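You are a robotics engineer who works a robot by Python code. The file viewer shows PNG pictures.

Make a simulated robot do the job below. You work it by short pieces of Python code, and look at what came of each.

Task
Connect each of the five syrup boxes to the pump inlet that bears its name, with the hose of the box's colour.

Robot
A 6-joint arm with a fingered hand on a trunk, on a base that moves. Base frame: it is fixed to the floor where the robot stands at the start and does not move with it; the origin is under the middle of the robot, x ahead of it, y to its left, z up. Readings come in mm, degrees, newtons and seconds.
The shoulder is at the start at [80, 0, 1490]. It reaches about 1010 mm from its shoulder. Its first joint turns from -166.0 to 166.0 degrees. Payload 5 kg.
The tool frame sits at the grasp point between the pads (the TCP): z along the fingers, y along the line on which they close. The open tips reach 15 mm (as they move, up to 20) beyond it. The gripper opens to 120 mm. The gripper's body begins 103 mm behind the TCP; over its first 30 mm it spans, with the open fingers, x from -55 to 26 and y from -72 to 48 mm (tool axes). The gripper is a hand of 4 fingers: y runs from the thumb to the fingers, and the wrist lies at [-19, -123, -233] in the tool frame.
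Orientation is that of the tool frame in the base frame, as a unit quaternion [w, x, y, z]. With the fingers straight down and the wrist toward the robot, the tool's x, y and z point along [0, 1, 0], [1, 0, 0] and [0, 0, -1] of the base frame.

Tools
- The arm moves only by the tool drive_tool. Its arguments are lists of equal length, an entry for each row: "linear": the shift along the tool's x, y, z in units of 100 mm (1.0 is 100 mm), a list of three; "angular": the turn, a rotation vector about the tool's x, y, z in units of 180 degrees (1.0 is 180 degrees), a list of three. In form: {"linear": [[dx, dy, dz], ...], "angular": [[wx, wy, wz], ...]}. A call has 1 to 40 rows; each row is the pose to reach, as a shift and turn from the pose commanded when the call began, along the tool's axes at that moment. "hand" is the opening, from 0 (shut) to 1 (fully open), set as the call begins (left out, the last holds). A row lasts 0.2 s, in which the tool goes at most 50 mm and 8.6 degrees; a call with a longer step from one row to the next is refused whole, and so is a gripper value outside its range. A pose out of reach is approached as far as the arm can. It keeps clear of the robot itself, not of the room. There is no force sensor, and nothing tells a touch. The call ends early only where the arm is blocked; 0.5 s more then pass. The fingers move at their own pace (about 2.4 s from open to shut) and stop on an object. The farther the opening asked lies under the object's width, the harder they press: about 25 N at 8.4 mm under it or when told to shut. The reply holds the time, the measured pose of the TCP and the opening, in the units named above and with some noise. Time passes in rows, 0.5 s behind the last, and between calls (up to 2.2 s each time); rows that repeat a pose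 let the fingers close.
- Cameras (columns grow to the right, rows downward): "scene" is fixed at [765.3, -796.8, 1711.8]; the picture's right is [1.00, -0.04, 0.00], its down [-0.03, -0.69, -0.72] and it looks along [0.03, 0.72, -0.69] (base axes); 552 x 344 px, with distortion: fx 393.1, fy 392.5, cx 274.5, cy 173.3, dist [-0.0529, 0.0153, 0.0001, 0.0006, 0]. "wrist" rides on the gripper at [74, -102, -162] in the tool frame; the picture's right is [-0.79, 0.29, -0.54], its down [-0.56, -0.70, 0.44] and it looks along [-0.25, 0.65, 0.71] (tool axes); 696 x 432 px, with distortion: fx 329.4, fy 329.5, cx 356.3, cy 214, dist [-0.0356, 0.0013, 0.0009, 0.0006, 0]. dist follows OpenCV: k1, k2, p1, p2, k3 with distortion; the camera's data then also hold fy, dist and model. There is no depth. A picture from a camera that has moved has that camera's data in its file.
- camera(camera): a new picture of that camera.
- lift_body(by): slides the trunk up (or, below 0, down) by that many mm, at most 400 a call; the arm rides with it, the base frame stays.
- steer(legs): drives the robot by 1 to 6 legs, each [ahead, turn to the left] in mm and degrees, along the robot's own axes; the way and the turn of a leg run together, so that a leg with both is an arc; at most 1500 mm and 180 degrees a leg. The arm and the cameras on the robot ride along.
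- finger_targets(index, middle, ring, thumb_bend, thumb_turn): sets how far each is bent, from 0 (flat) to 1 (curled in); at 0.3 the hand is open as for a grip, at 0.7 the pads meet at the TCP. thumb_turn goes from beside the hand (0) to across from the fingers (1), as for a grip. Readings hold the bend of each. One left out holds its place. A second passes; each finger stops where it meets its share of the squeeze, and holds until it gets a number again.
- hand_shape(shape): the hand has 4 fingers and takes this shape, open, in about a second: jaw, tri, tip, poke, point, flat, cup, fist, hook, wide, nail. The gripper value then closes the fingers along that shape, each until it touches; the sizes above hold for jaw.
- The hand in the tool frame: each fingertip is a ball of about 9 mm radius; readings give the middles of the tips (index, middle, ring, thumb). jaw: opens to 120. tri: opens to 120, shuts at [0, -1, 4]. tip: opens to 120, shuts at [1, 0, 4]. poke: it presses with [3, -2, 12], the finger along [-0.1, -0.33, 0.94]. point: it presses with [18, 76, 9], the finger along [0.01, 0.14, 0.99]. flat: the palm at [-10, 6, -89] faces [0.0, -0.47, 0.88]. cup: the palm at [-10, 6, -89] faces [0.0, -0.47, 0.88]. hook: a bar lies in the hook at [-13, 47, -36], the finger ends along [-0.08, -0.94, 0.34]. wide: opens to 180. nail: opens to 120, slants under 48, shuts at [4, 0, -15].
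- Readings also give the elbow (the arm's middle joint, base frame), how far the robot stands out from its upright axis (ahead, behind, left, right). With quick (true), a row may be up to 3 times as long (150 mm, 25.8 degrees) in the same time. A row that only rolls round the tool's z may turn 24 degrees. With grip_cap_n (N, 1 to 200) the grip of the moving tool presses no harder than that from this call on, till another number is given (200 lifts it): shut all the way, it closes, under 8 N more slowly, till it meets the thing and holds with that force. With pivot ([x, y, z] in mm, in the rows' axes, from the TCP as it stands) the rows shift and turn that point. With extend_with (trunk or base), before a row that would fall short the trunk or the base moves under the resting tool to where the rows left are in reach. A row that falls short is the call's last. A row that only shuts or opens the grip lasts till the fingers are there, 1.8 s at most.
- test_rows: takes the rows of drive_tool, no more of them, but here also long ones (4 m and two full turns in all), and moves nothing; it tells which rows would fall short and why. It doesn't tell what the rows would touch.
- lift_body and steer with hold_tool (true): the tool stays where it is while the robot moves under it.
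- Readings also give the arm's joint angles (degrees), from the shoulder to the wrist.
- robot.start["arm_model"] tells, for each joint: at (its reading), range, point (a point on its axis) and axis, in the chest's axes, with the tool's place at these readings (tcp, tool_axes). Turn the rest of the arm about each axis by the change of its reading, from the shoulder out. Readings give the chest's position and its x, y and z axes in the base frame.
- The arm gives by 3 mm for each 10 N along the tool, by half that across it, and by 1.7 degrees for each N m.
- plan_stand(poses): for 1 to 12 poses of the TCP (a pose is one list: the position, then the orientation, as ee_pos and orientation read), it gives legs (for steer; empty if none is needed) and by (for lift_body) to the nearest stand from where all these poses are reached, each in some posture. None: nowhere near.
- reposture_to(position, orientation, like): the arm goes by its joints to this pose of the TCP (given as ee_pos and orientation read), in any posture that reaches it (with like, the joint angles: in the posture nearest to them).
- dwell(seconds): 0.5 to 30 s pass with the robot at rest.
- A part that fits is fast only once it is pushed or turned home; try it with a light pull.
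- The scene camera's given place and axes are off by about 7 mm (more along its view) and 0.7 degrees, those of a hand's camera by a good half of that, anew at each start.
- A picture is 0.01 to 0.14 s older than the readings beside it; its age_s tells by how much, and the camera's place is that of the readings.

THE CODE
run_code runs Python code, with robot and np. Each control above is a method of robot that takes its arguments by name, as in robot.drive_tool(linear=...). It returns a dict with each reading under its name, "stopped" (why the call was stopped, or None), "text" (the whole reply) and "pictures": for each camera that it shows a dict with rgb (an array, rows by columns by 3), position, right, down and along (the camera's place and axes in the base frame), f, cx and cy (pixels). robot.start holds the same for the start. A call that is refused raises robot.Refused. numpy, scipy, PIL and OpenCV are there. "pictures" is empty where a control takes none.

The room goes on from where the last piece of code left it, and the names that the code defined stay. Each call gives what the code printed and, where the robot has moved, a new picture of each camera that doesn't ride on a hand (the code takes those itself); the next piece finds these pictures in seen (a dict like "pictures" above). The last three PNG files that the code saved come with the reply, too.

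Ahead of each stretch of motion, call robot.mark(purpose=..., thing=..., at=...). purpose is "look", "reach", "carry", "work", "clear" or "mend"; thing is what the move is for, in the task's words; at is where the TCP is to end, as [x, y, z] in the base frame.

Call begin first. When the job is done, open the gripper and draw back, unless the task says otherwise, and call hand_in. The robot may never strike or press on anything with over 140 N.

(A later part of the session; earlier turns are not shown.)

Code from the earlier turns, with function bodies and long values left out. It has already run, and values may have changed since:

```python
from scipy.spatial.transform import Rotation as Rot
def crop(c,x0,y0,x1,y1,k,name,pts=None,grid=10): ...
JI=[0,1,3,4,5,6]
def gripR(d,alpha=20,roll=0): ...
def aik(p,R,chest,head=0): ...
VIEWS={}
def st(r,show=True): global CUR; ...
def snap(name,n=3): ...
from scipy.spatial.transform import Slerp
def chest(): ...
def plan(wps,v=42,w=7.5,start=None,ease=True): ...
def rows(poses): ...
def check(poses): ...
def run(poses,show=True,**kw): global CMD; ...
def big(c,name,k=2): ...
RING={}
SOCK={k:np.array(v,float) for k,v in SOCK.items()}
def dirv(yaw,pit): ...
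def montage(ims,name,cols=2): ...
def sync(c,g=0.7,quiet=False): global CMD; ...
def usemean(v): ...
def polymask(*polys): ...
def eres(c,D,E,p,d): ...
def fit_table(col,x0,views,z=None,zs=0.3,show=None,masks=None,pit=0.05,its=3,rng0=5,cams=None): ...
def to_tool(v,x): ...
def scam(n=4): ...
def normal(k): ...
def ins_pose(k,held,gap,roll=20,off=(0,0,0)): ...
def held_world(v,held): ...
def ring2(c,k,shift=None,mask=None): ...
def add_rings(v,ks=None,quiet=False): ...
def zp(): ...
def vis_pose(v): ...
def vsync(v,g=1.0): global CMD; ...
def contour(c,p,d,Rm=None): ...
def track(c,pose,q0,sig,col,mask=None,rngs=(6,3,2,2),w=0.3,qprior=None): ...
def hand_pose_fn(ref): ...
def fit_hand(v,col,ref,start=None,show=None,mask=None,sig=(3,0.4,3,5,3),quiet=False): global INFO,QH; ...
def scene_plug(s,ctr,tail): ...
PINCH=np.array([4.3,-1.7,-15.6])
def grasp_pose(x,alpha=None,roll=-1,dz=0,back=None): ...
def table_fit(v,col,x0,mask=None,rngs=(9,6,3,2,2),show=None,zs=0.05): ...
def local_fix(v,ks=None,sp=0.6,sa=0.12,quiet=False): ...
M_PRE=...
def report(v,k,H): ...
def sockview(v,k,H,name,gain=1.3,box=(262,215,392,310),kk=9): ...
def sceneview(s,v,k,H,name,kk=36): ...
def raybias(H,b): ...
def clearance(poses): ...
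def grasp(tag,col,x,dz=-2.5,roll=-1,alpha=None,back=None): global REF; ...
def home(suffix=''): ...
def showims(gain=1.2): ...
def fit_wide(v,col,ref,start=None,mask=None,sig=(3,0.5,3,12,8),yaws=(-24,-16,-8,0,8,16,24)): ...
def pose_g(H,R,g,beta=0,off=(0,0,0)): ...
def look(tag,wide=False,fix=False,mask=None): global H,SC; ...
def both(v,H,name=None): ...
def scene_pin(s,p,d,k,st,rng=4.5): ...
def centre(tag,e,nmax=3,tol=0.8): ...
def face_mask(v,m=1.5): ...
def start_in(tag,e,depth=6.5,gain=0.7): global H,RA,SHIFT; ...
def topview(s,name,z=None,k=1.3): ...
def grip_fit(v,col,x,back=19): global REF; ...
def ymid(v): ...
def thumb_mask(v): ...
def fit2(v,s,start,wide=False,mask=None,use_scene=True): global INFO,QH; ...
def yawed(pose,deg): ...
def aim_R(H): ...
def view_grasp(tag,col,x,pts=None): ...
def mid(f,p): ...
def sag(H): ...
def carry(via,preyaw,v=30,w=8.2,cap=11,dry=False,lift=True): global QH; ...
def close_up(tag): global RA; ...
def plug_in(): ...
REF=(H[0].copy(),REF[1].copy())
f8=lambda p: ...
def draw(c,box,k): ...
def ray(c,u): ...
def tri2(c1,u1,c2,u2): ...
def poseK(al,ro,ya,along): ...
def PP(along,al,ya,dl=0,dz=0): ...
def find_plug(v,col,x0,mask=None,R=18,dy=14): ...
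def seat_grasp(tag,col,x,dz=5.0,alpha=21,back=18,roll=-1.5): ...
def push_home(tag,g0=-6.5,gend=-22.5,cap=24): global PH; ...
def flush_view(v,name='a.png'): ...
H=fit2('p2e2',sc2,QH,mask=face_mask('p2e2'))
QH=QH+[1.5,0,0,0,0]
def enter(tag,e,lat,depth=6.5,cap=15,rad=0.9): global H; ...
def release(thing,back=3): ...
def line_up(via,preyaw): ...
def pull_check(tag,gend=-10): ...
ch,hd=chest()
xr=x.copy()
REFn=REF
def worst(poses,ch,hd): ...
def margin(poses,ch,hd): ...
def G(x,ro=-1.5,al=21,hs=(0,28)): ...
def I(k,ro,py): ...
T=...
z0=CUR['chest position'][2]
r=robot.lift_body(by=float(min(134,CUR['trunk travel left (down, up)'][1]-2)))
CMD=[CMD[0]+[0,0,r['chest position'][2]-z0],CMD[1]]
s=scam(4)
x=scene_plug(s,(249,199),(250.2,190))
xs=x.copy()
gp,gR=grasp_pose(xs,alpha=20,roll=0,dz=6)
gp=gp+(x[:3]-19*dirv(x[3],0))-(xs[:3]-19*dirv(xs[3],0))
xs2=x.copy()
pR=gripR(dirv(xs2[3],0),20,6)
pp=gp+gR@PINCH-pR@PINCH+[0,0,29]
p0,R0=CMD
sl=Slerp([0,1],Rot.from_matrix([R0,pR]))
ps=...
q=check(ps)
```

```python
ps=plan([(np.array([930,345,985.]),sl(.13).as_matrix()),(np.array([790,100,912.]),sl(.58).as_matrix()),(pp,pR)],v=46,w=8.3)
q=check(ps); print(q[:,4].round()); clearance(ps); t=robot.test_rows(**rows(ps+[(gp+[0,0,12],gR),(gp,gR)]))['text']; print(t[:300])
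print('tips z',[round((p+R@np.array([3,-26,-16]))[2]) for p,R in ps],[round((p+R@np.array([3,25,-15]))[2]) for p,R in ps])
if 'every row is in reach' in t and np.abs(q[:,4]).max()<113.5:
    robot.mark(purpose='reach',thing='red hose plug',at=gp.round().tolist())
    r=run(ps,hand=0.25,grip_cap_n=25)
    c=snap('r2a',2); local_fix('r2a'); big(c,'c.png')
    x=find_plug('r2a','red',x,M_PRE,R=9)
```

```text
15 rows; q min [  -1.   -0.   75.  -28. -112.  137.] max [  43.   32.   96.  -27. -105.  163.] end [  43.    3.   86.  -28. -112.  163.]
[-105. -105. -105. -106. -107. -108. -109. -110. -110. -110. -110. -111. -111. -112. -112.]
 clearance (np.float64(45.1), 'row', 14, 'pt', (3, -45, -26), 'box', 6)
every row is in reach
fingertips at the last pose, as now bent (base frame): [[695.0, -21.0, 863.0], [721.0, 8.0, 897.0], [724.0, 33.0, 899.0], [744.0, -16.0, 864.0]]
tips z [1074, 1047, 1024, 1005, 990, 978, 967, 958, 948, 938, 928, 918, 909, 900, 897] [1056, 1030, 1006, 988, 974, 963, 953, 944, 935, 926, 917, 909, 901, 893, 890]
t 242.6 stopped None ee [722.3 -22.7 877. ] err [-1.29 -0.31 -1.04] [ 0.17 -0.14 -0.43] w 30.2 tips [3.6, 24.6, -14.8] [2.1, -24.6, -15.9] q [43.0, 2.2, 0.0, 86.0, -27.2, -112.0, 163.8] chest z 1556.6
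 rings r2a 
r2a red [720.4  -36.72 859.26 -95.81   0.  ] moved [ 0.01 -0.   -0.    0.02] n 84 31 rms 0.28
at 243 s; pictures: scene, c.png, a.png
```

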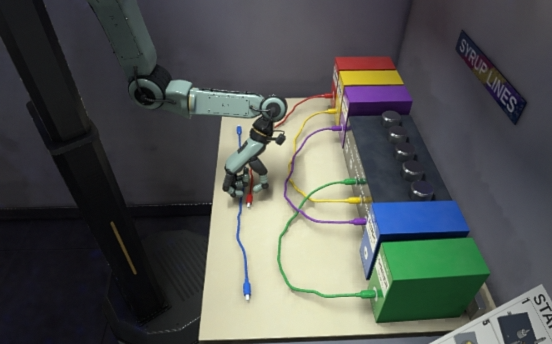

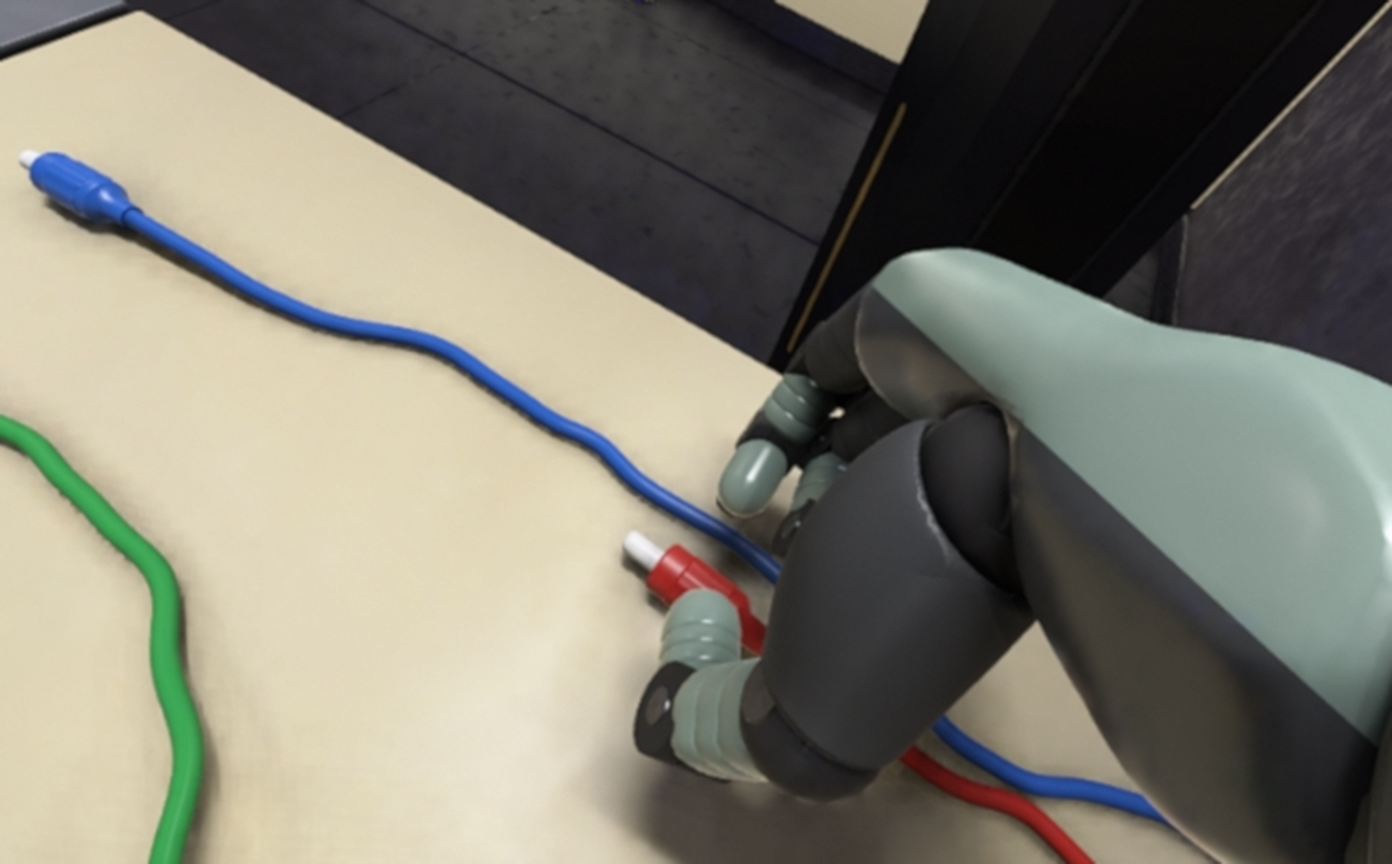

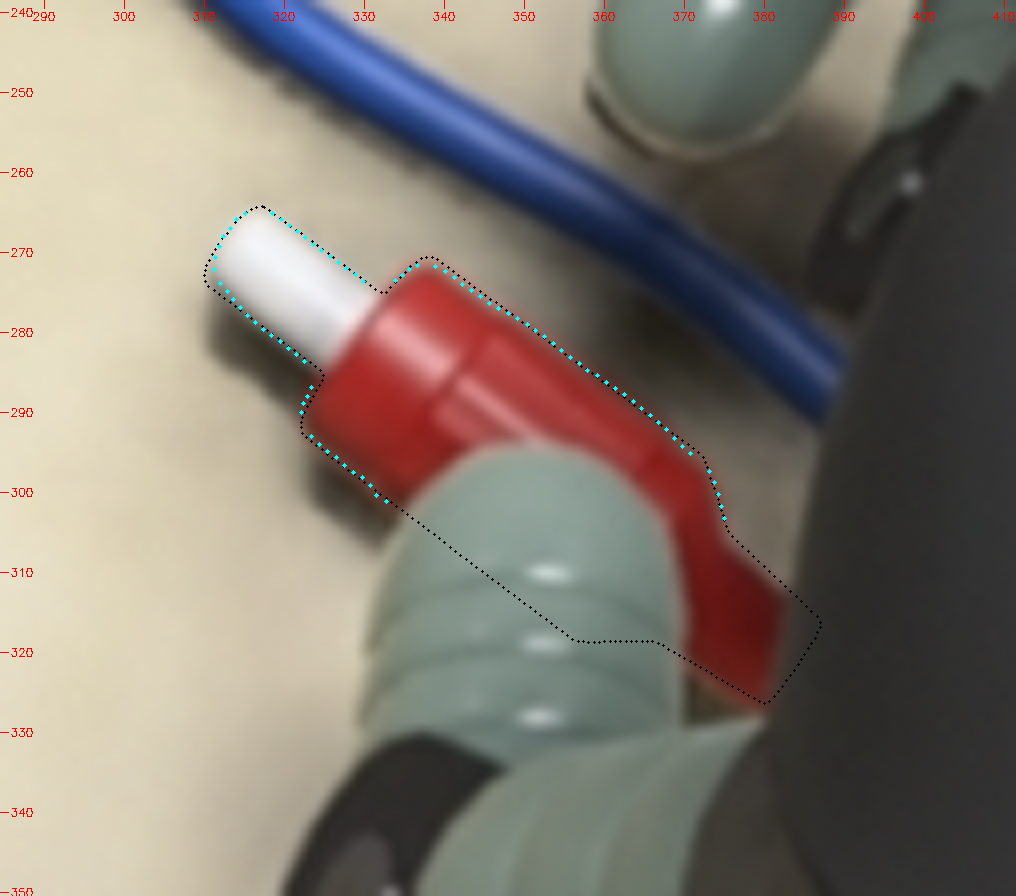

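```python
vsync('r2a',0.7)
d=dirv(x[3],0); gR=gripR(dirv(x[3]+11,0),20,0); gp=x[:3]-18*d-1.2*np.cross(d,[0,0,1.])-gR@PINCH+[0,0,5.6]
mR=gripR(dirv(x[3]+12,0),20,1.5); ps=[(gp+gR@PINCH-mR@PINCH+[0,0,h],mR) for h in (20,11)]+[(gp+[0,0,4],gR),(gp,gR)]
q=check(ps); print(q[:,4:].round(1)); t=robot.test_rows(**rows(ps))['text']; print(t[:80])
assert 'every row is in reach' in t
run(ps,hand=0.215); run([tuple(CMD)],hand=0.0,grip_cap_n=9)
xg=x.copy(); xg[3]+=5
x2=view_grasp('r2b','red',xg); print('sag',sag(REF))
```

```text
vsync [-1.75  0.6  -1.36] [ 0.19 -0.21 -0.45]
4 rows; q min [  43.    7.   71.  -27. -114.  168.] max [  43.    9.   78.  -26. -112.  170.] end [  43.    9.   71.  -26. -112.  170.]
[[-114.4  167.6]
 [-113.   168.4]
 [-112.8  169.8]
 [-112.1  170.1]]
every row is in reach
fingertips at the last pose, as now bent (base frame): [[6
t 243.6 stopped None ee [719.9 -19.4 849.2] err [-1.94  0.98  0.47] [-0.39 -0.1  -0.07] w 25.5 tips [4.0, 21.7, -15.3] [2.1, -23.2, -16.4] q [42.5, 8.4, 0.0, 71.5, -26.3, -112.2, 170.5] chest z 1556.7
t 245.1 stopped None ee [719.4 -19.3 849.2] err [-2.44  1.08  0.47] [-0.3  -0.18 -0.06] w 12.0 tips [5.2, 13.8, -14.9] [2.9, -17.7, -16.8] q [42.5, 8.3, 0.0, 71.6, -26.3, -112.2, 170.4] chest z 1557.4
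 rings r2b 
r2b red [721.71 -36.02 859.26 -90.84   0.  ] moved [ 0. -0. -0.  0.] n 80 31 rms 0.35
REF (array([19.81, -0.25, -3.1 ]), array([0.93, 0.1 , 0.35])) pinch [ 2.09 -2.22 -9.67]
[706.13 -19.54 865.21] along -16.3 lat 15.8 h 15.0
[737.25 -13.92 866.25] along -22.3 lat -15.2 h 16.1
sag 6.2895142110249616
at 245 s; pictures: scene, b.png, a.png
```

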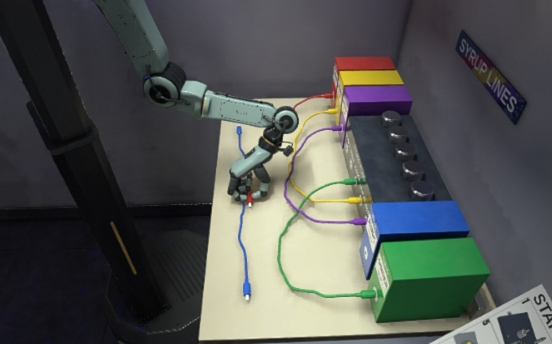

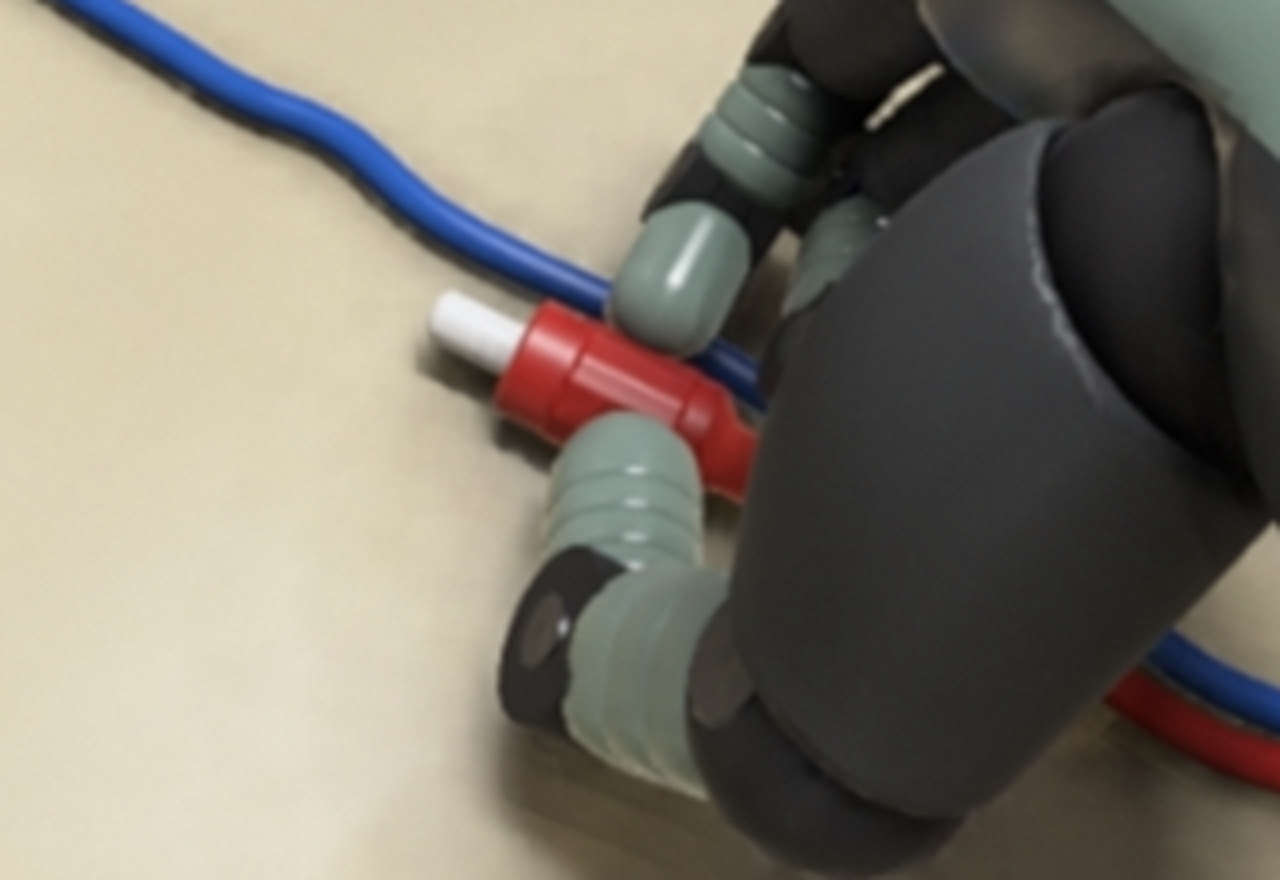

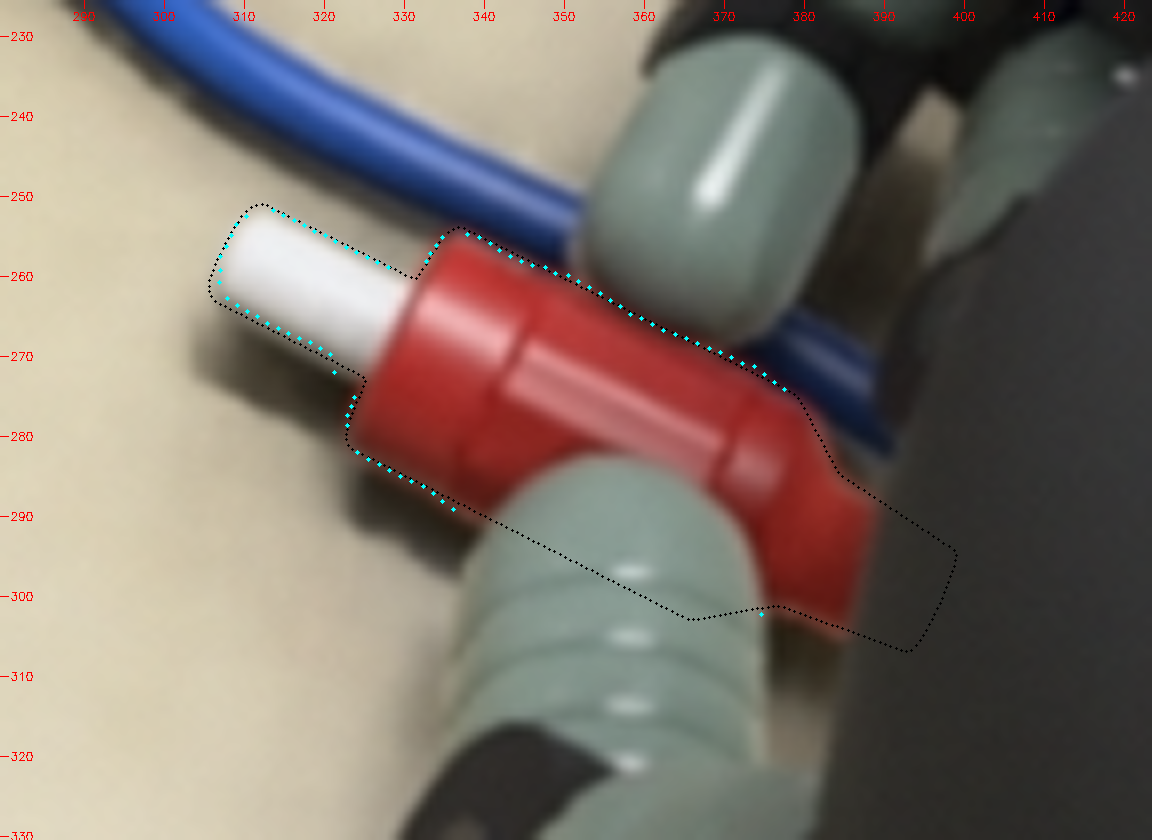

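```python
K,ROLL,COL,TAG,THING='pCOLA',5,'red','r2','red hose plug to the COLA pump inlet'
def push_home(tag,g0=-6.5,gend=-22.5,cap=24):
    global PH
    n=normal(K); a=np.cross([0,0,1],n); p0,R0=CMD; RN=ins_pose(K,REF,0,ROLL)[1]
    hy=lambda R:np.degrees(np.arctan2(R[:,1]@n,-R[:,1]@a))
    tgt=np.clip(-3,hy(R0)-7,hy(R0)+3); RN=Rot.from_euler('z',tgt-hy(RN),degrees=True).as_matrix()@RN; print(' hand yaw',round(hy(R0),1),'->',round(hy(RN),1))
    sl=Slerp([0,1],Rot.from_matrix([R0,RN])); Pm=H[0]-((H[0]-PINCH)@H[1])*H[1]
    p,d=held_world(list(VIEWS)[-1],H); off=(p+14*d-np.linalg.norm(H[0]+14*H[1]-Pm)*d)-SOCK[K]; off-=(off@n)*n
    W0=p0+R0@Pm-0.6*off; print(' pinch off',off,'cmd off',W0-SOCK[K])
    def PH(g,f=1,dl=0,dz=0):
        R=sl(f).as_matrix(); return W0+(g0-g)*n+dl*a+[0,0,dz]-R@Pm,R
    ps=[PH(*t) for t in ((g0-2,.25,0,0),(g0-4.5,.5,.3,.3),(g0-7.5,.75,.8,.3),(-17,1,1.5,.5),(-20,1,1.5,1),(gend,1,1.2,.5))]
    r=run(ps,grip_cap_n=cap); print(' trunk',r['chest axes'][2]); flush_view(tag+'f')
def carry(via,preyaw,v=30,w=8.2,cap=11,dry=False,lift=True):
    global QH
    p0,R0=CMD; ps=([(p0+[0,0,4],R0),(p0+[0,0,12],R0)] if lift is True else list(lift or []))
    ps+=plan(via+[yawed(ins_pose(K,REF,42,ROLL),preyaw),yawed(ins_pose(K,REF,25,ROLL),preyaw)],v=v,w=w,start=ps[-1] if ps else None); q=check(ps); cl=clearance(ps[3:])
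    if dry: return ps
    assert np.abs(q[:,4]).max()<114.5 and np.abs(q[:,5]).max()<171.5 and cl>8
    robot.mark(purpose='carry',thing=THING,at=ins_pose(K,REF,2,ROLL)[0].round().tolist())
    r=run(ps,grip_cap_n=cap); QH=np.array([0,0,np.clip(7-sag(REF),0,2.),0,0]); e=look(TAG+'c',wide=True,fix=True)
    if INFO['n']<50 or INFO['rms']>0.9 or r['stopped'] or (TAG+'c',K) not in RING: print('CHECK FAILED',[k for v,k in RING if v==TAG+'c']); montage(both(TAG+'c',H),'a.png'); return False
    vsync(TAG+'c'); print(' sag',round(sag(H),1)); return True
def line_up(via,preyaw,lift=True):
    ps=carry(via,preyaw,dry=True,lift=lift); t=robot.test_rows(**rows(ps))['text']
    if 'every row is in reach' not in t: print(t); return None
    if not carry(via,preyaw,lift=lift): return None
    e=close_up(TAG+'d'); print('sag',round(sag(H),1),INFO['sd'].round(2))
    montage([sockview(TAG+'d',K,H,None,gain=1.0,box=(280,222,360,300),kk=11),both(TAG+'d',H)[1]],'a.png'); return e
p0,R0=CMD; pe,Re=yawed(ins_pose(K,REF,42,ROLL),0); print(pe)
lift=[mid(0.0,p0+[0,0,4]),mid(0.03,p0+[1,0,12])]
via=[mid(0.2,p0+[22,2,38]),mid(0.62,[840,28,915])]
ps=carry(via,0,dry=True,lift=lift); print(check(ps)[:,4].round())
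```

```text
[960.49  66.78 894.57]
15 rows; q min [  30.    2.   72.  -38. -113.  101.] max [ 43.  11.  91. -26. -70. 170.] end [ 33.  11.  77. -33. -70. 101.]
 clearance (np.float64(45.2), 'row', 11, 'pt', (5, 51, -37), 'box', 2)
15 rows; q min [  30.    2.   72.  -38. -113.  101.] max [ 43.  11.  91. -26. -70. 170.] end [ 33.  11.  77. -33. -70. 101.]
[-113. -113. -113. -112. -110. -108. -105. -102.  -98.  -93.  -87.  -82.  -76.  -70.  -70.]
at 245 s; pictures: none, as the robot has not moved
```

```python
e=line_up(via,0,lift)
```

```text
15 rows; q min [  30.    2.   72.  -38. -113.  101.] max [ 43.  11.  91. -26. -70. 170.] end [ 33.  11.  77. -33. -70. 101.]
 clearance (np.float64(45.2), 'row', 11, 'pt', (5, 51, -37), 'box', 2)
15 rows; q min [  30.    2.   72.  -38. -113.  101.] max [ 43.  11.  91. -26. -70. 170.] end [ 33.  11.  77. -33. -70. 101.]
 clearance (np.float64(45.2), 'row', 11, 'pt', (5, 51, -37), 'box', 2)
t 248.6 stopped None ee [977.5  68.  895. ] err [0.02 1.48 0.43] [-0.2   0.1   0.01] w 9.5 tips [5.7, 13.2, -14.3] [3.3, -17.9, -16.0] q [32.8, 11.2, 0.0, 77.1, -33.4, -70.0, 100.5] chest z 1557.4
 r2c n 81 rms 0.36 scene row 162.65 vs 163.33 contrast 70 -> q [ 0.08  0.01  1.22 -0.96 -3.11]
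 r2c tip rel socket (in,left,up) [-24.52   2.57   1.19] yaw,pitch [0.47 3.08]
vsync [0.46 2.24 0.84] [ 0.    0.1  -0.22]
 sag 7.7
 plug yaw 0.5 pitch 3.1 hand turns 0 0
t 249.8 stopped None ee [997.5  63.9 891.8] err [-0.42 -1.97 -2.43] [-0.11  0.    0.36] w 9.5 tips [5.7, 13.2, -14.3] [3.3, -17.9, -16.0] q [33.2, 14.1, 0.0, 72.5, -33.6, -68.5, 101.3] chest z 1557.4
 r2d n 82 rms 0.38 scene row 163.54 vs 164.27 contrast 106 -> q [ 0.58 -0.41  0.52 -1.05 -4.73]
 r2d tip rel socket (in,left,up) [-4.97 -0.76 -0.23] yaw,pitch [0.69 4.75]
sag 7.1 [0.31 0.55 0.92 1.55 2.39]
 scene px tip,socket [348.54 163.53] [350.12 163.27]
at 251 s; pictures: scene, a.png
```

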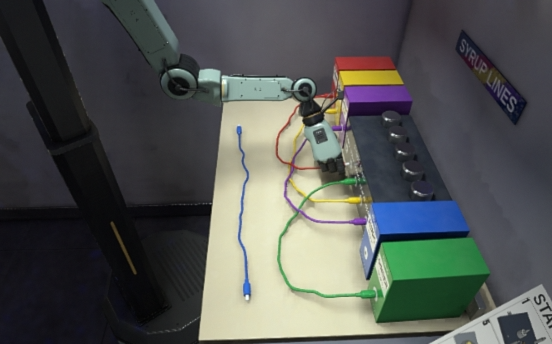

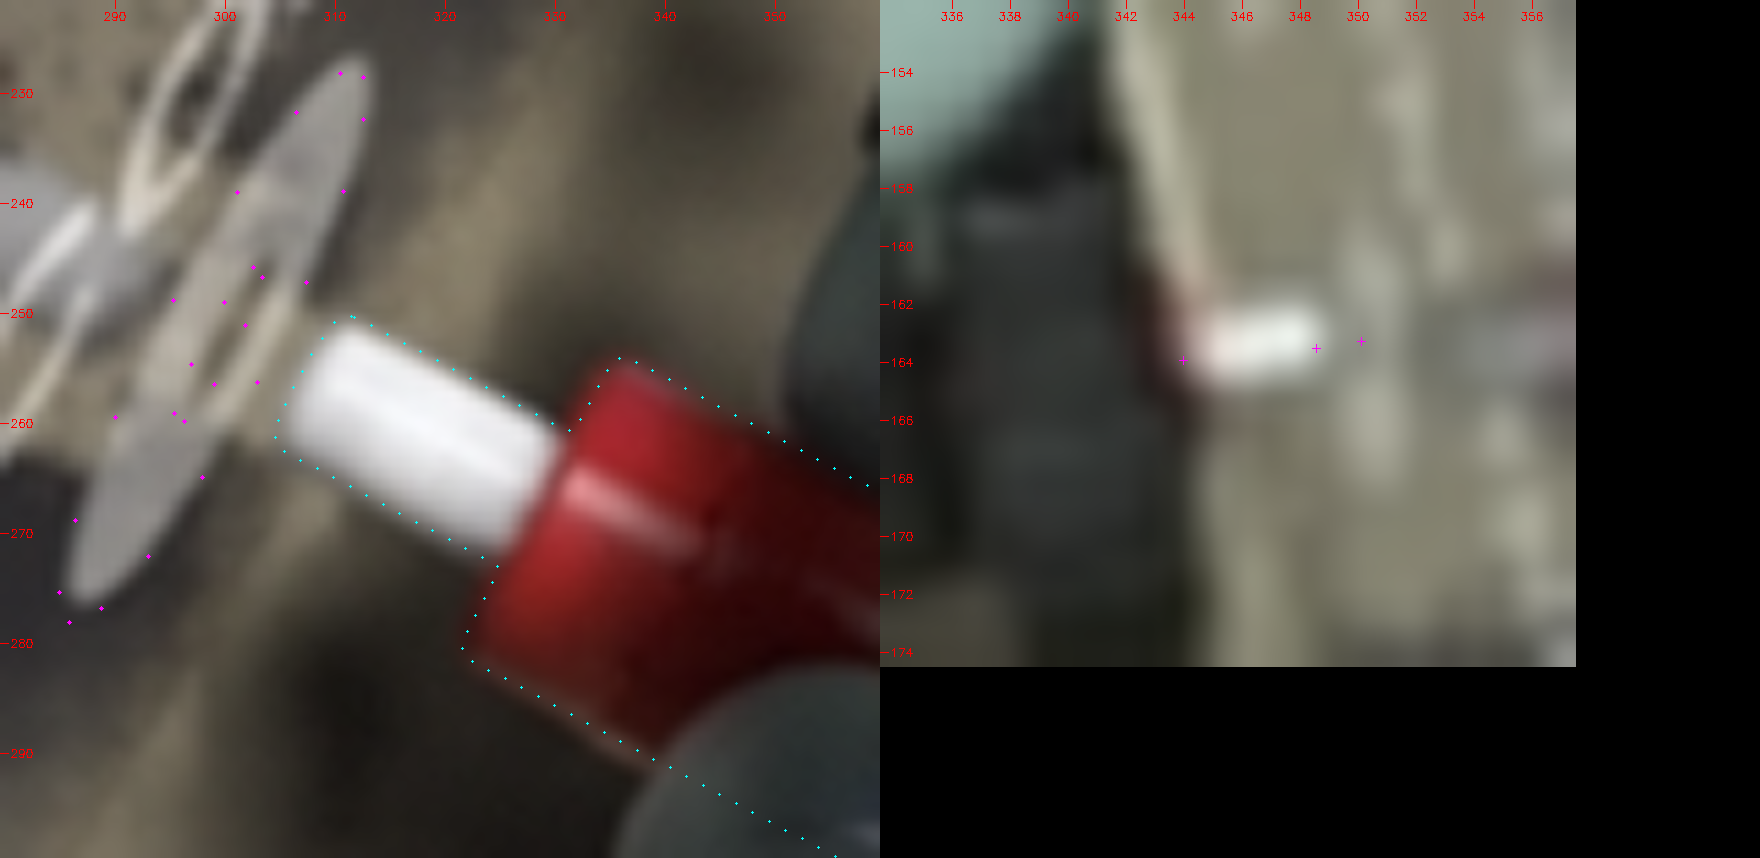

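```python
e,ok=enter('r2e',e,(-0.1,0.4))
if ok: push_home('r2')
```

```text
t 252.9 stopped None ee [1005.8   63.5  894.3] err [-3.48 -2.31 -2.76] [-0.09  0.01  0.25] w 8.9 tips [5.0, 12.9, -13.2] [3.6, -16.5, -16.5] q [33.3, 15.8, 0.0, 70.5, -33.7, -68.2, 101.4] chest z 1557.4
 trunk [-0.0004, -0.0001, 1.0]
 r2e n 62 rms 0.34 scene row 0.00 vs 0.00 contrast 0 -> q [ 0.37  0.    1.62  0.09 -0.61]
 r2e n 63 rms 0.35 scene row 0.00 vs 0.00 contrast 0 -> q [ 0.32 -0.01  1.6   0.17 -0.48]
 r2e n 63 rms 0.35 scene row 0.00 vs 0.00 contrast 0 -> q [ 0.24 -0.03  1.58  0.27 -0.34]
 r2e n 62 rms 0.36 scene row 0.00 vs 0.00 contrast 0 -> q [ 0.42  0.24  2.01  0.05 -0.6 ]
 r2e tip rel socket (in,left,up) [ 3.89 -1.91 -1.67] yaw,pitch [-0.15  0.48]
 slip 0.17 sd 0.44
 hand yaw 5.8 -> -1.2
 pinch off [-0.03 -1.82 -1.95] cmd off [-26.01   1.24   1.6 ]
t 254.4 stopped None ee [1017.    65.4  895.5] err [-8.18 -2.28 -3.23] [-0.26  0.09 -0.01] w 7.8 tips [8.1, 12.9, -14.4] [1.6, -15.4, -16.4] q [31.7, 19.9, 0.0, 64.6, -36.1, -71.7, 110.1] chest z 1557.0
 trunk [-0.0016, 0.0, 1.0]
at 254 s; pictures: scene, b.png, a.png
```

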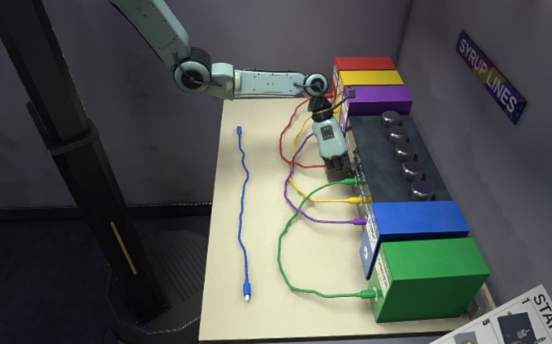

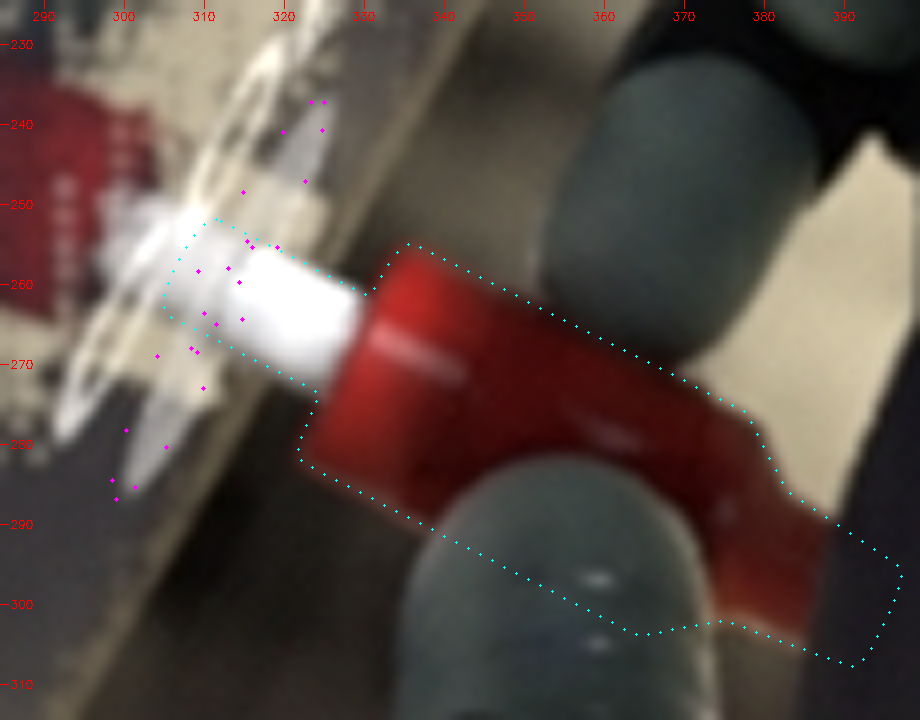

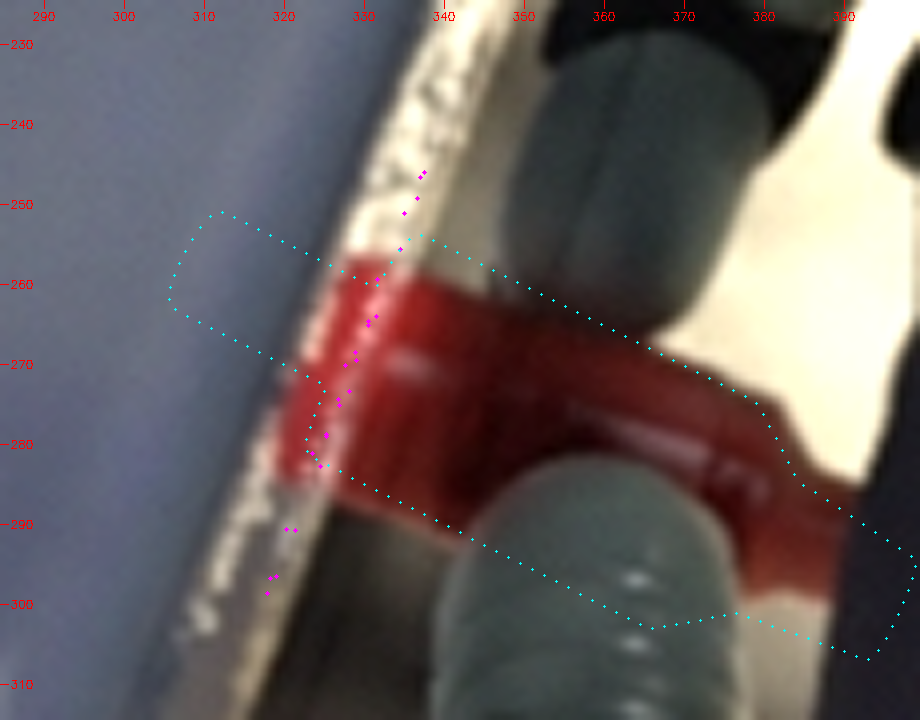

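```python
pull_check('r2',-11)
s=scam(4); crop(s,220,255,290,325,12,'b.png',grid=5)
```

```text
t 255.5 stopped None ee [1016.1   66.   895.4] err [ 2.44 -0.66 -3.13] [-0.37 -0.15  0.54] w 7.8 tips [4.4, 13.6, -12.4] [5.7, -16.9, -16.0] q [31.6, 18.8, 0.0, 66.3, -36.0, -71.7, 109.6] chest z 1557.1
 trunk [0.0009, -0.0001, 1.0]
at 255 s; pictures: scene, a.png, b.png
```

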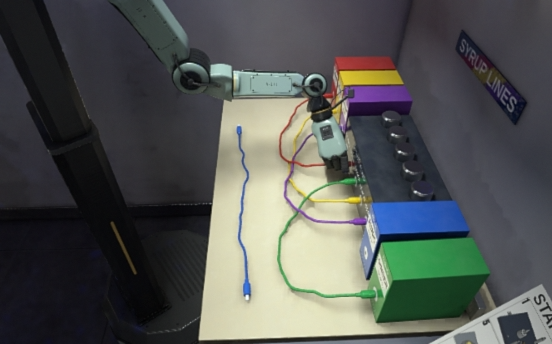

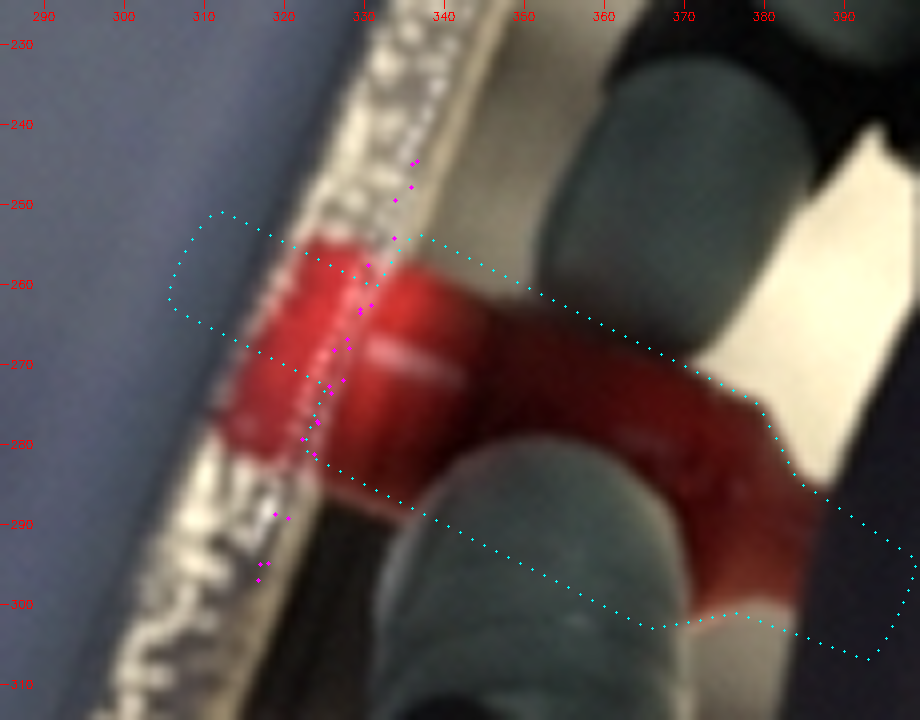

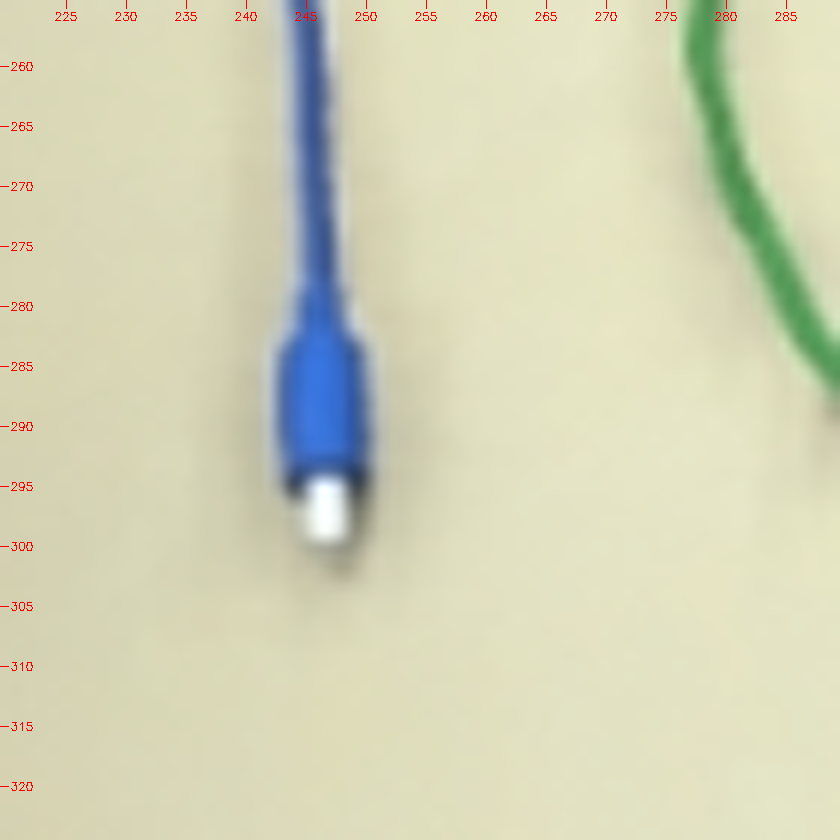

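```python
r=release('red hose plug',back=2)
x=scene_plug(s,(246.4,289),(245.9,278)); x[:3]-=3.3*dirv(x[3],0); print(x)
ch,hd=chest()
for cz in (1425,1445,1465,1485,1500):
    q=worst(G(x,hs=(0,30)),(ch[0],ch[1],cz),hd)
    print(cz,None if q is None else q.round().tolist(),{k:int(margin(v,(ch[0],ch[1],cz),hd)) for k,v in T.items() if k in('TONIC','blueF','pTONIC')})
```

```text
t 257.5 stopped None ee [989.5  64.  933.9] err [-3.16 -2.62 -2.63] [-0.23 -0.04  0.45] w 30.8 tips [4.6, 23.8, -15.1] [3.7, -26.5, -16.1] q [31.8, 14.2, 0.0, 79.3, -34.7, -78.7, 104.5] chest z 1556.4
[ 715.79 -330.04  859.26  -87.64    0.  ]
1425 [[74.0, 26.0, 67.0, -41.0, -108.0, 136.0], [74.0, 26.0, 72.0, -43.0, -111.0, 133.0]] {'TONIC': 41, 'blueF': 11, 'pTONIC': 15}
1445 [[74.0, 26.0, 63.0, -41.0, -105.0, 139.0], [74.0, 26.0, 69.0, -42.0, -109.0, 135.0]] {'TONIC': 38, 'blueF': 14, 'pTONIC': 17}
1465 [[74.0, 27.0, 59.0, -40.0, -102.0, 141.0], [74.0, 26.0, 65.0, -41.0, -106.0, 138.0]] {'TONIC': 35, 'blueF': 17, 'pTONIC': 20}
1485 [[74.0, 28.0, 54.0, -40.0, -99.0, 144.0], [74.0, 27.0, 61.0, -40.0, -104.0, 140.0]] {'TONIC': 31, 'blueF': 20, 'pTONIC': 23}
1500 [[74.0, 29.0, 50.0, -39.0, -97.0, 146.0], [74.0, 27.0, 58.0, -40.0, -101.0, 142.0]] {'TONIC': 28, 'blueF': 23, 'pTONIC': 25}
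at 258 s; pictures: scene
```

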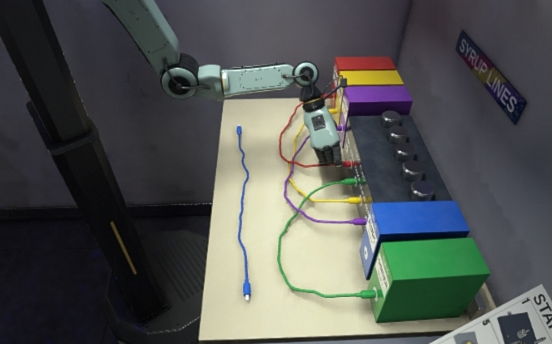

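```python
for cz in (1530,1556):
    q=worst(G(x,hs=(0,30)),(ch[0],ch[1],cz),hd)
    print(cz,None if q is None else q.round().tolist(),{k:(lambda w:None if w is None else w[-1].round().tolist())(worst(v,(ch[0],ch[1],cz),hd)) for k,v in T.items() if k in('TONIC','blueF','pTONIC')})
CMD=[CMD[0]+0.7*(np.array(r['ee_pos'])-CMD[0]),CMD[1]]
gp,gR=grasp_pose(x,alpha=22,roll=-1.5); p0,R0=CMD; sl=Slerp([0,1],Rot.from_matrix([R0,gR]))
ps=plan([(np.array([925,10,962.]),sl(.2).as_matrix()),(np.array([760,-230,925.]),sl(.8).as_matrix()),(gp+[0,0,38],gR)],v=46,w=8.3)
q=check(ps); clearance(ps); print(robot.test_rows(**rows(ps+[(gp+[0,0,4],gR)]))['text'][:400])
```

```text
1530 [[74.0, 32.0, 39.0, -39.0, -91.0, 151.0], [74.0, 29.0, 50.0, -39.0, -97.0, 146.0]] {'TONIC': [65.0, 31.0, 51.0, -27.0, -52.0, 85.0], 'blueF': [55.0, -24.0, 111.0, 35.0, -58.0, -25.0], 'pTONIC': [25.0, 21.0, 68.0, -33.0, -80.0, 119.0]}
1556 [[74.0, 37.0, 24.0, -39.0, -83.0, 157.0], [74.0, 31.0, 41.0, -39.0, -92.0, 150.0]] {'TONIC': [65.0, 33.0, 43.0, -30.0, -47.0, 89.0], 'blueF': [55.0, -24.0, 106.0, 36.0, -55.0, -28.0], 'pTONIC': [25.0, 22.0, 62.0, -33.0, -75.0, 121.0]}
12 rows; q min [  32.    9.   42.  -41. -100.  107.] max [ 74.  31.  90. -35. -84. 151.] end [ 74.  31.  42. -40. -92. 151.]
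 clearance (np.float64(42.3), 'row', 11, 'pt', (3, -45, -26), 'box', 6)
every row is in reach
fingertips at the last pose, as now bent (base frame): [[692.0, -313.0, 864.0], [721.0, -282.0, 896.0], [723.0, -258.0, 897.0], [742.0, -309.0, 864.0]]
at 258 s; pictures: scene
```

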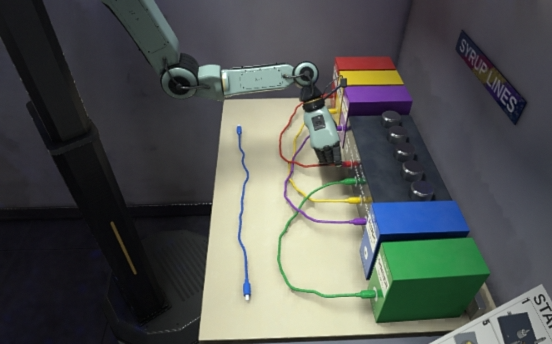

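```python
ps=plan([(np.array([925,10,962.]),sl(.2).as_matrix()),(np.array([760,-230,945.]),sl(.8).as_matrix()),(gp+[0,0,78],gR)],v=46,w=8.3)
q=check(ps); clearance(ps); assert 'every row is in reach' in robot.test_rows(**rows(ps))['text']
robot.mark(purpose='reach',thing='blue hose plug',at=gp.round().tolist())
r=run(ps,hand=0.255,grip_cap_n=25)
z0=r['chest position'][2]; r=robot.lift_body(by=-41); st(r,False); print(r['ee_pos'],r['chest position'],r['stopped'])
CMD=[CMD[0]+[0,0,-41],CMD[1]]
c=snap('b1a',2); local_fix('b1a'); big(c,'c.png')
x=find_plug('b1a','blue',x,M_PRE,R=9)
```

```text
12 rows; q min [  32.    9.   54.  -41. -102.  107.] max [ 74.  27.  90. -35. -84. 145.] end [ 74.  27.  54. -40. -99. 145.]
 clearance (np.float64(45.8), 'row', 0, 'pt', (3, -45, -26), 'box', 2)
t 260.9 stopped None ee [ 716.7 -311.7  921.5] err [3.73 1.3  0.26] [-0.32 -0.01  0.24] w 30.5 tips [4.6, 23.8, -15.1] [3.7, -26.5, -16.1] q [73.6, 27.5, 0.0, 54.3, -40.4, -98.7, 145.1] chest z 1556.4
[716.4, -312.6, 879.1] [347.3, 105.8, 1517.2] None
 rings b1a 
b1a blue [ 713.73 -329.83  859.26  -88.33    0.  ] moved [ 0.01 -0.02  0.   -0.01] n 82 31 rms 0.45
at 262 s; pictures: scene, c.png, a.png
```

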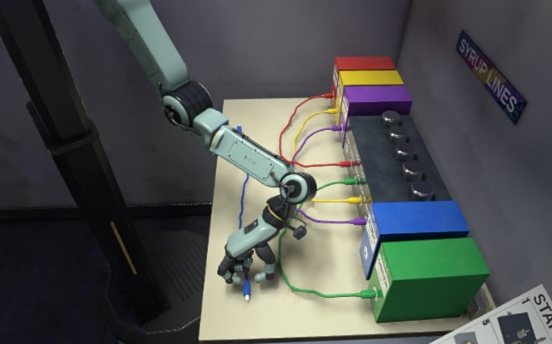

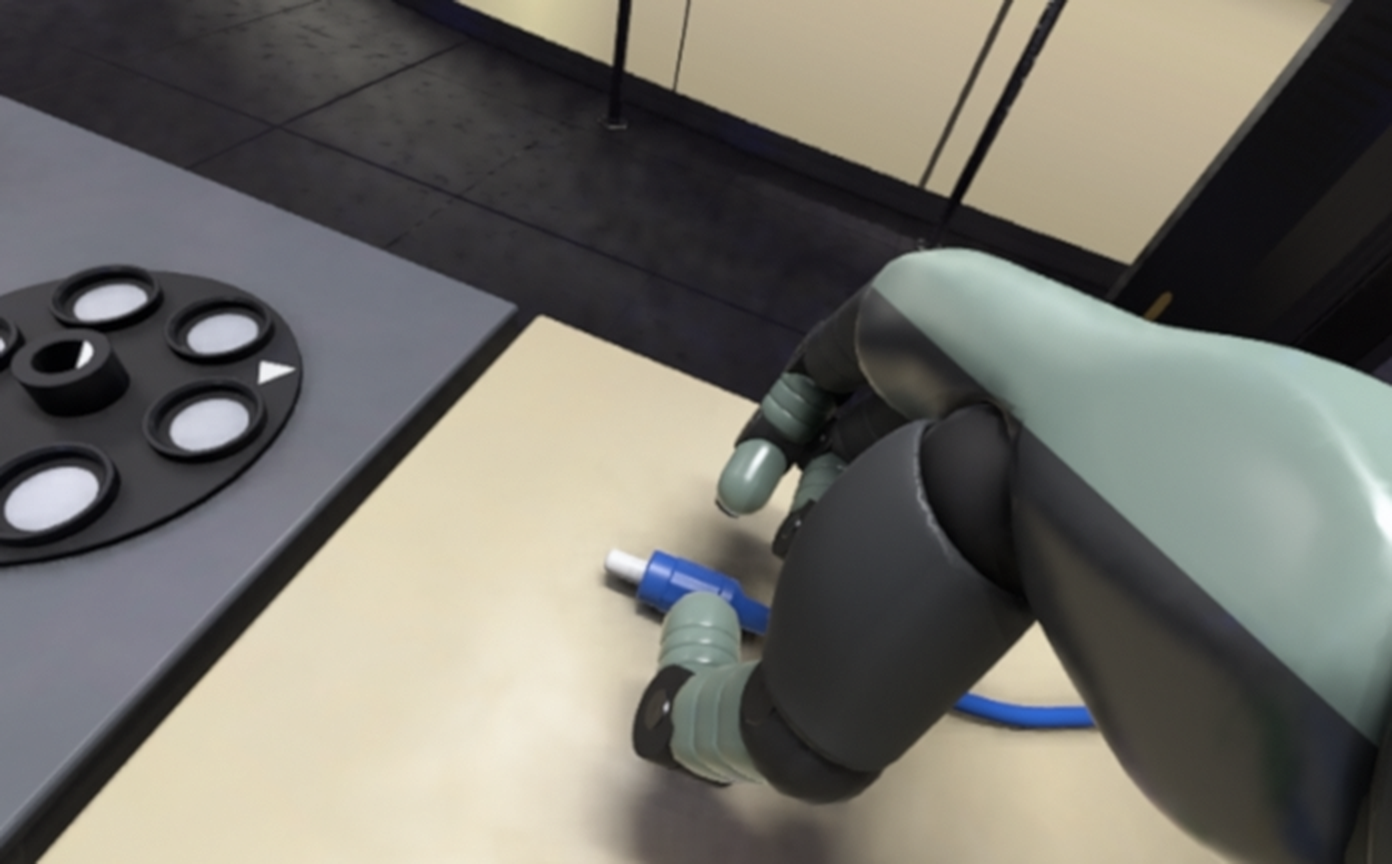

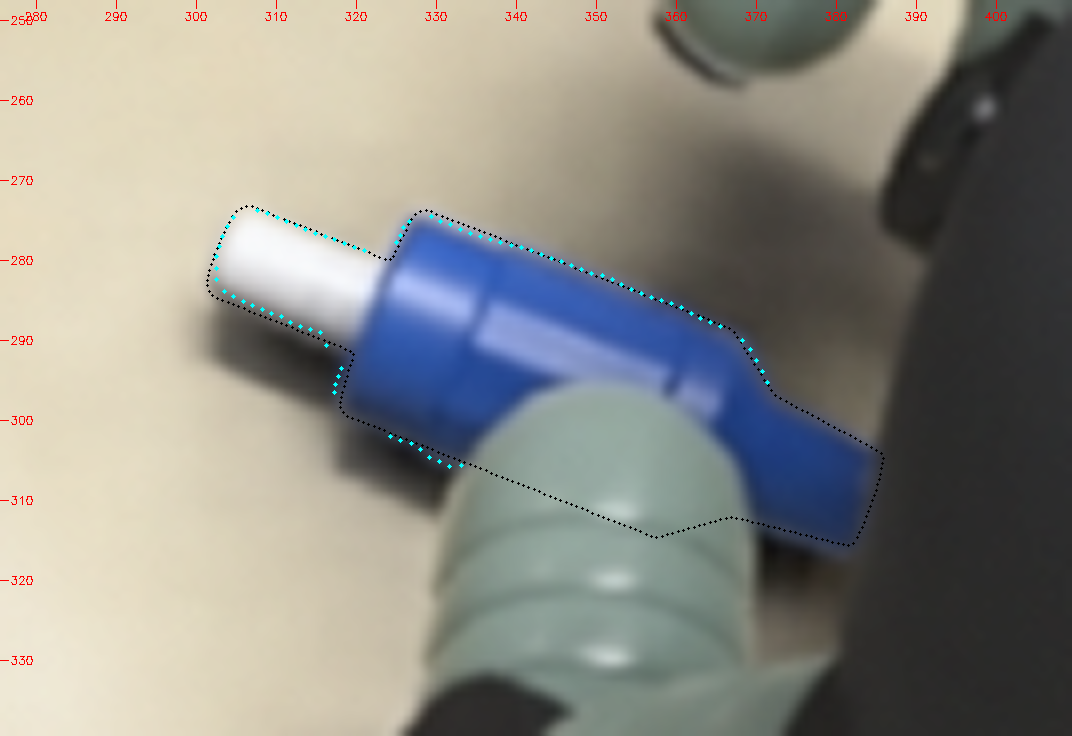

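```python
x2=seat_grasp('b1','blue',x,dz=4.8,alpha=22,back=18)
K,ROLL,COL,TAG,THING='TONIC',5,'blue','b1','blue hose plug to the TONIC box'
for ro in (0,5,12): clearance([ins_pose(K,REF,g,ro) for g in (25,5,-14,-19)]); check([yawed(ins_pose(K,REF,g,ro),y) for g,y in ((42,4),(25,4),(-19,-3))])
```

```text
vsync [ 3.46  1.85 -0.4 ] [-0.34 -0.08  0.17]
4 rows; q min [ 74.  28.  44. -40. -98. 146.] max [ 74.  30.  53. -40. -93. 150.] end [ 74.  30.  44. -40. -93. 150.]
t 263.2 stopped None ee [ 714.7 -314.7  848. ] err [ 3.56 -0.95 -0.04] [ 0.17 -0.08  0.53] w 29.0 tips [4.6, 23.8, -15.1] [2.3, -24.9, -16.7] q [74.2, 30.0, 0.0, 44.5, -39.6, -93.2, 149.6] chest z 1517.2
t 264.5 stopped None ee [ 714.6 -314.5  847.6] err [ 3.46 -0.75 -0.44] [ 0.17 -0.08  0.53] w 12.2 tips [5.4, 12.9, -15.1] [2.9, -17.6, -17.0] q [74.2, 29.9, 0.0, 44.5, -39.6, -93.3, 149.5] chest z 1517.2
 rings b1b 
b1b blue [ 718.39 -330.21  859.26  -86.97    0.  ] moved [-0.02 -0.01 -0.   -0.03] n 79 31 rms 0.66
REF (array([19.87, -3.6 , -4.64]), array([ 0.93, -0.02,  0.37])) pinch [  2.23  -3.3  -11.68]
[ 701.37 -313.51  864.  ] along -17.6 lat 16.1 h 13.8
[ 731.75 -309.35  864.1 ] along -20.1 lat -14.4 h 13.9
sag 4.404132468904082
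 clearance (np.float64(4.3), 'row', 3, 'pt', (3, -45, -26), 'box', 0)
3 rows; q min [ 64.  18.  55. -32. -53.  68.] max [ 69.  29.  71. -22. -52.  85.] end [ 64.  29.  55. -32. -53.  85.]
 clearance (np.float64(4.3), 'row', 3, 'pt', (3, -45, -26), 'box', 0)
3 rows; q min [ 65.  20.  54. -25. -56.  64.] max [ 71.  30.  70. -16. -55.  81.] end [ 65.  30.  54. -25. -55.  81.]
 clearance (np.float64(4.4), 'row', 3, 'pt', (3, -45, -26), 'box', 0)
3 rows; q min [ 68.  23.  53. -17. -60.  61.] max [ 73.  32.  68.  -9. -57.  76.] end [ 68.  32.  53. -17. -57.  76.]
at 265 s; pictures: scene, b.png, a.png
```

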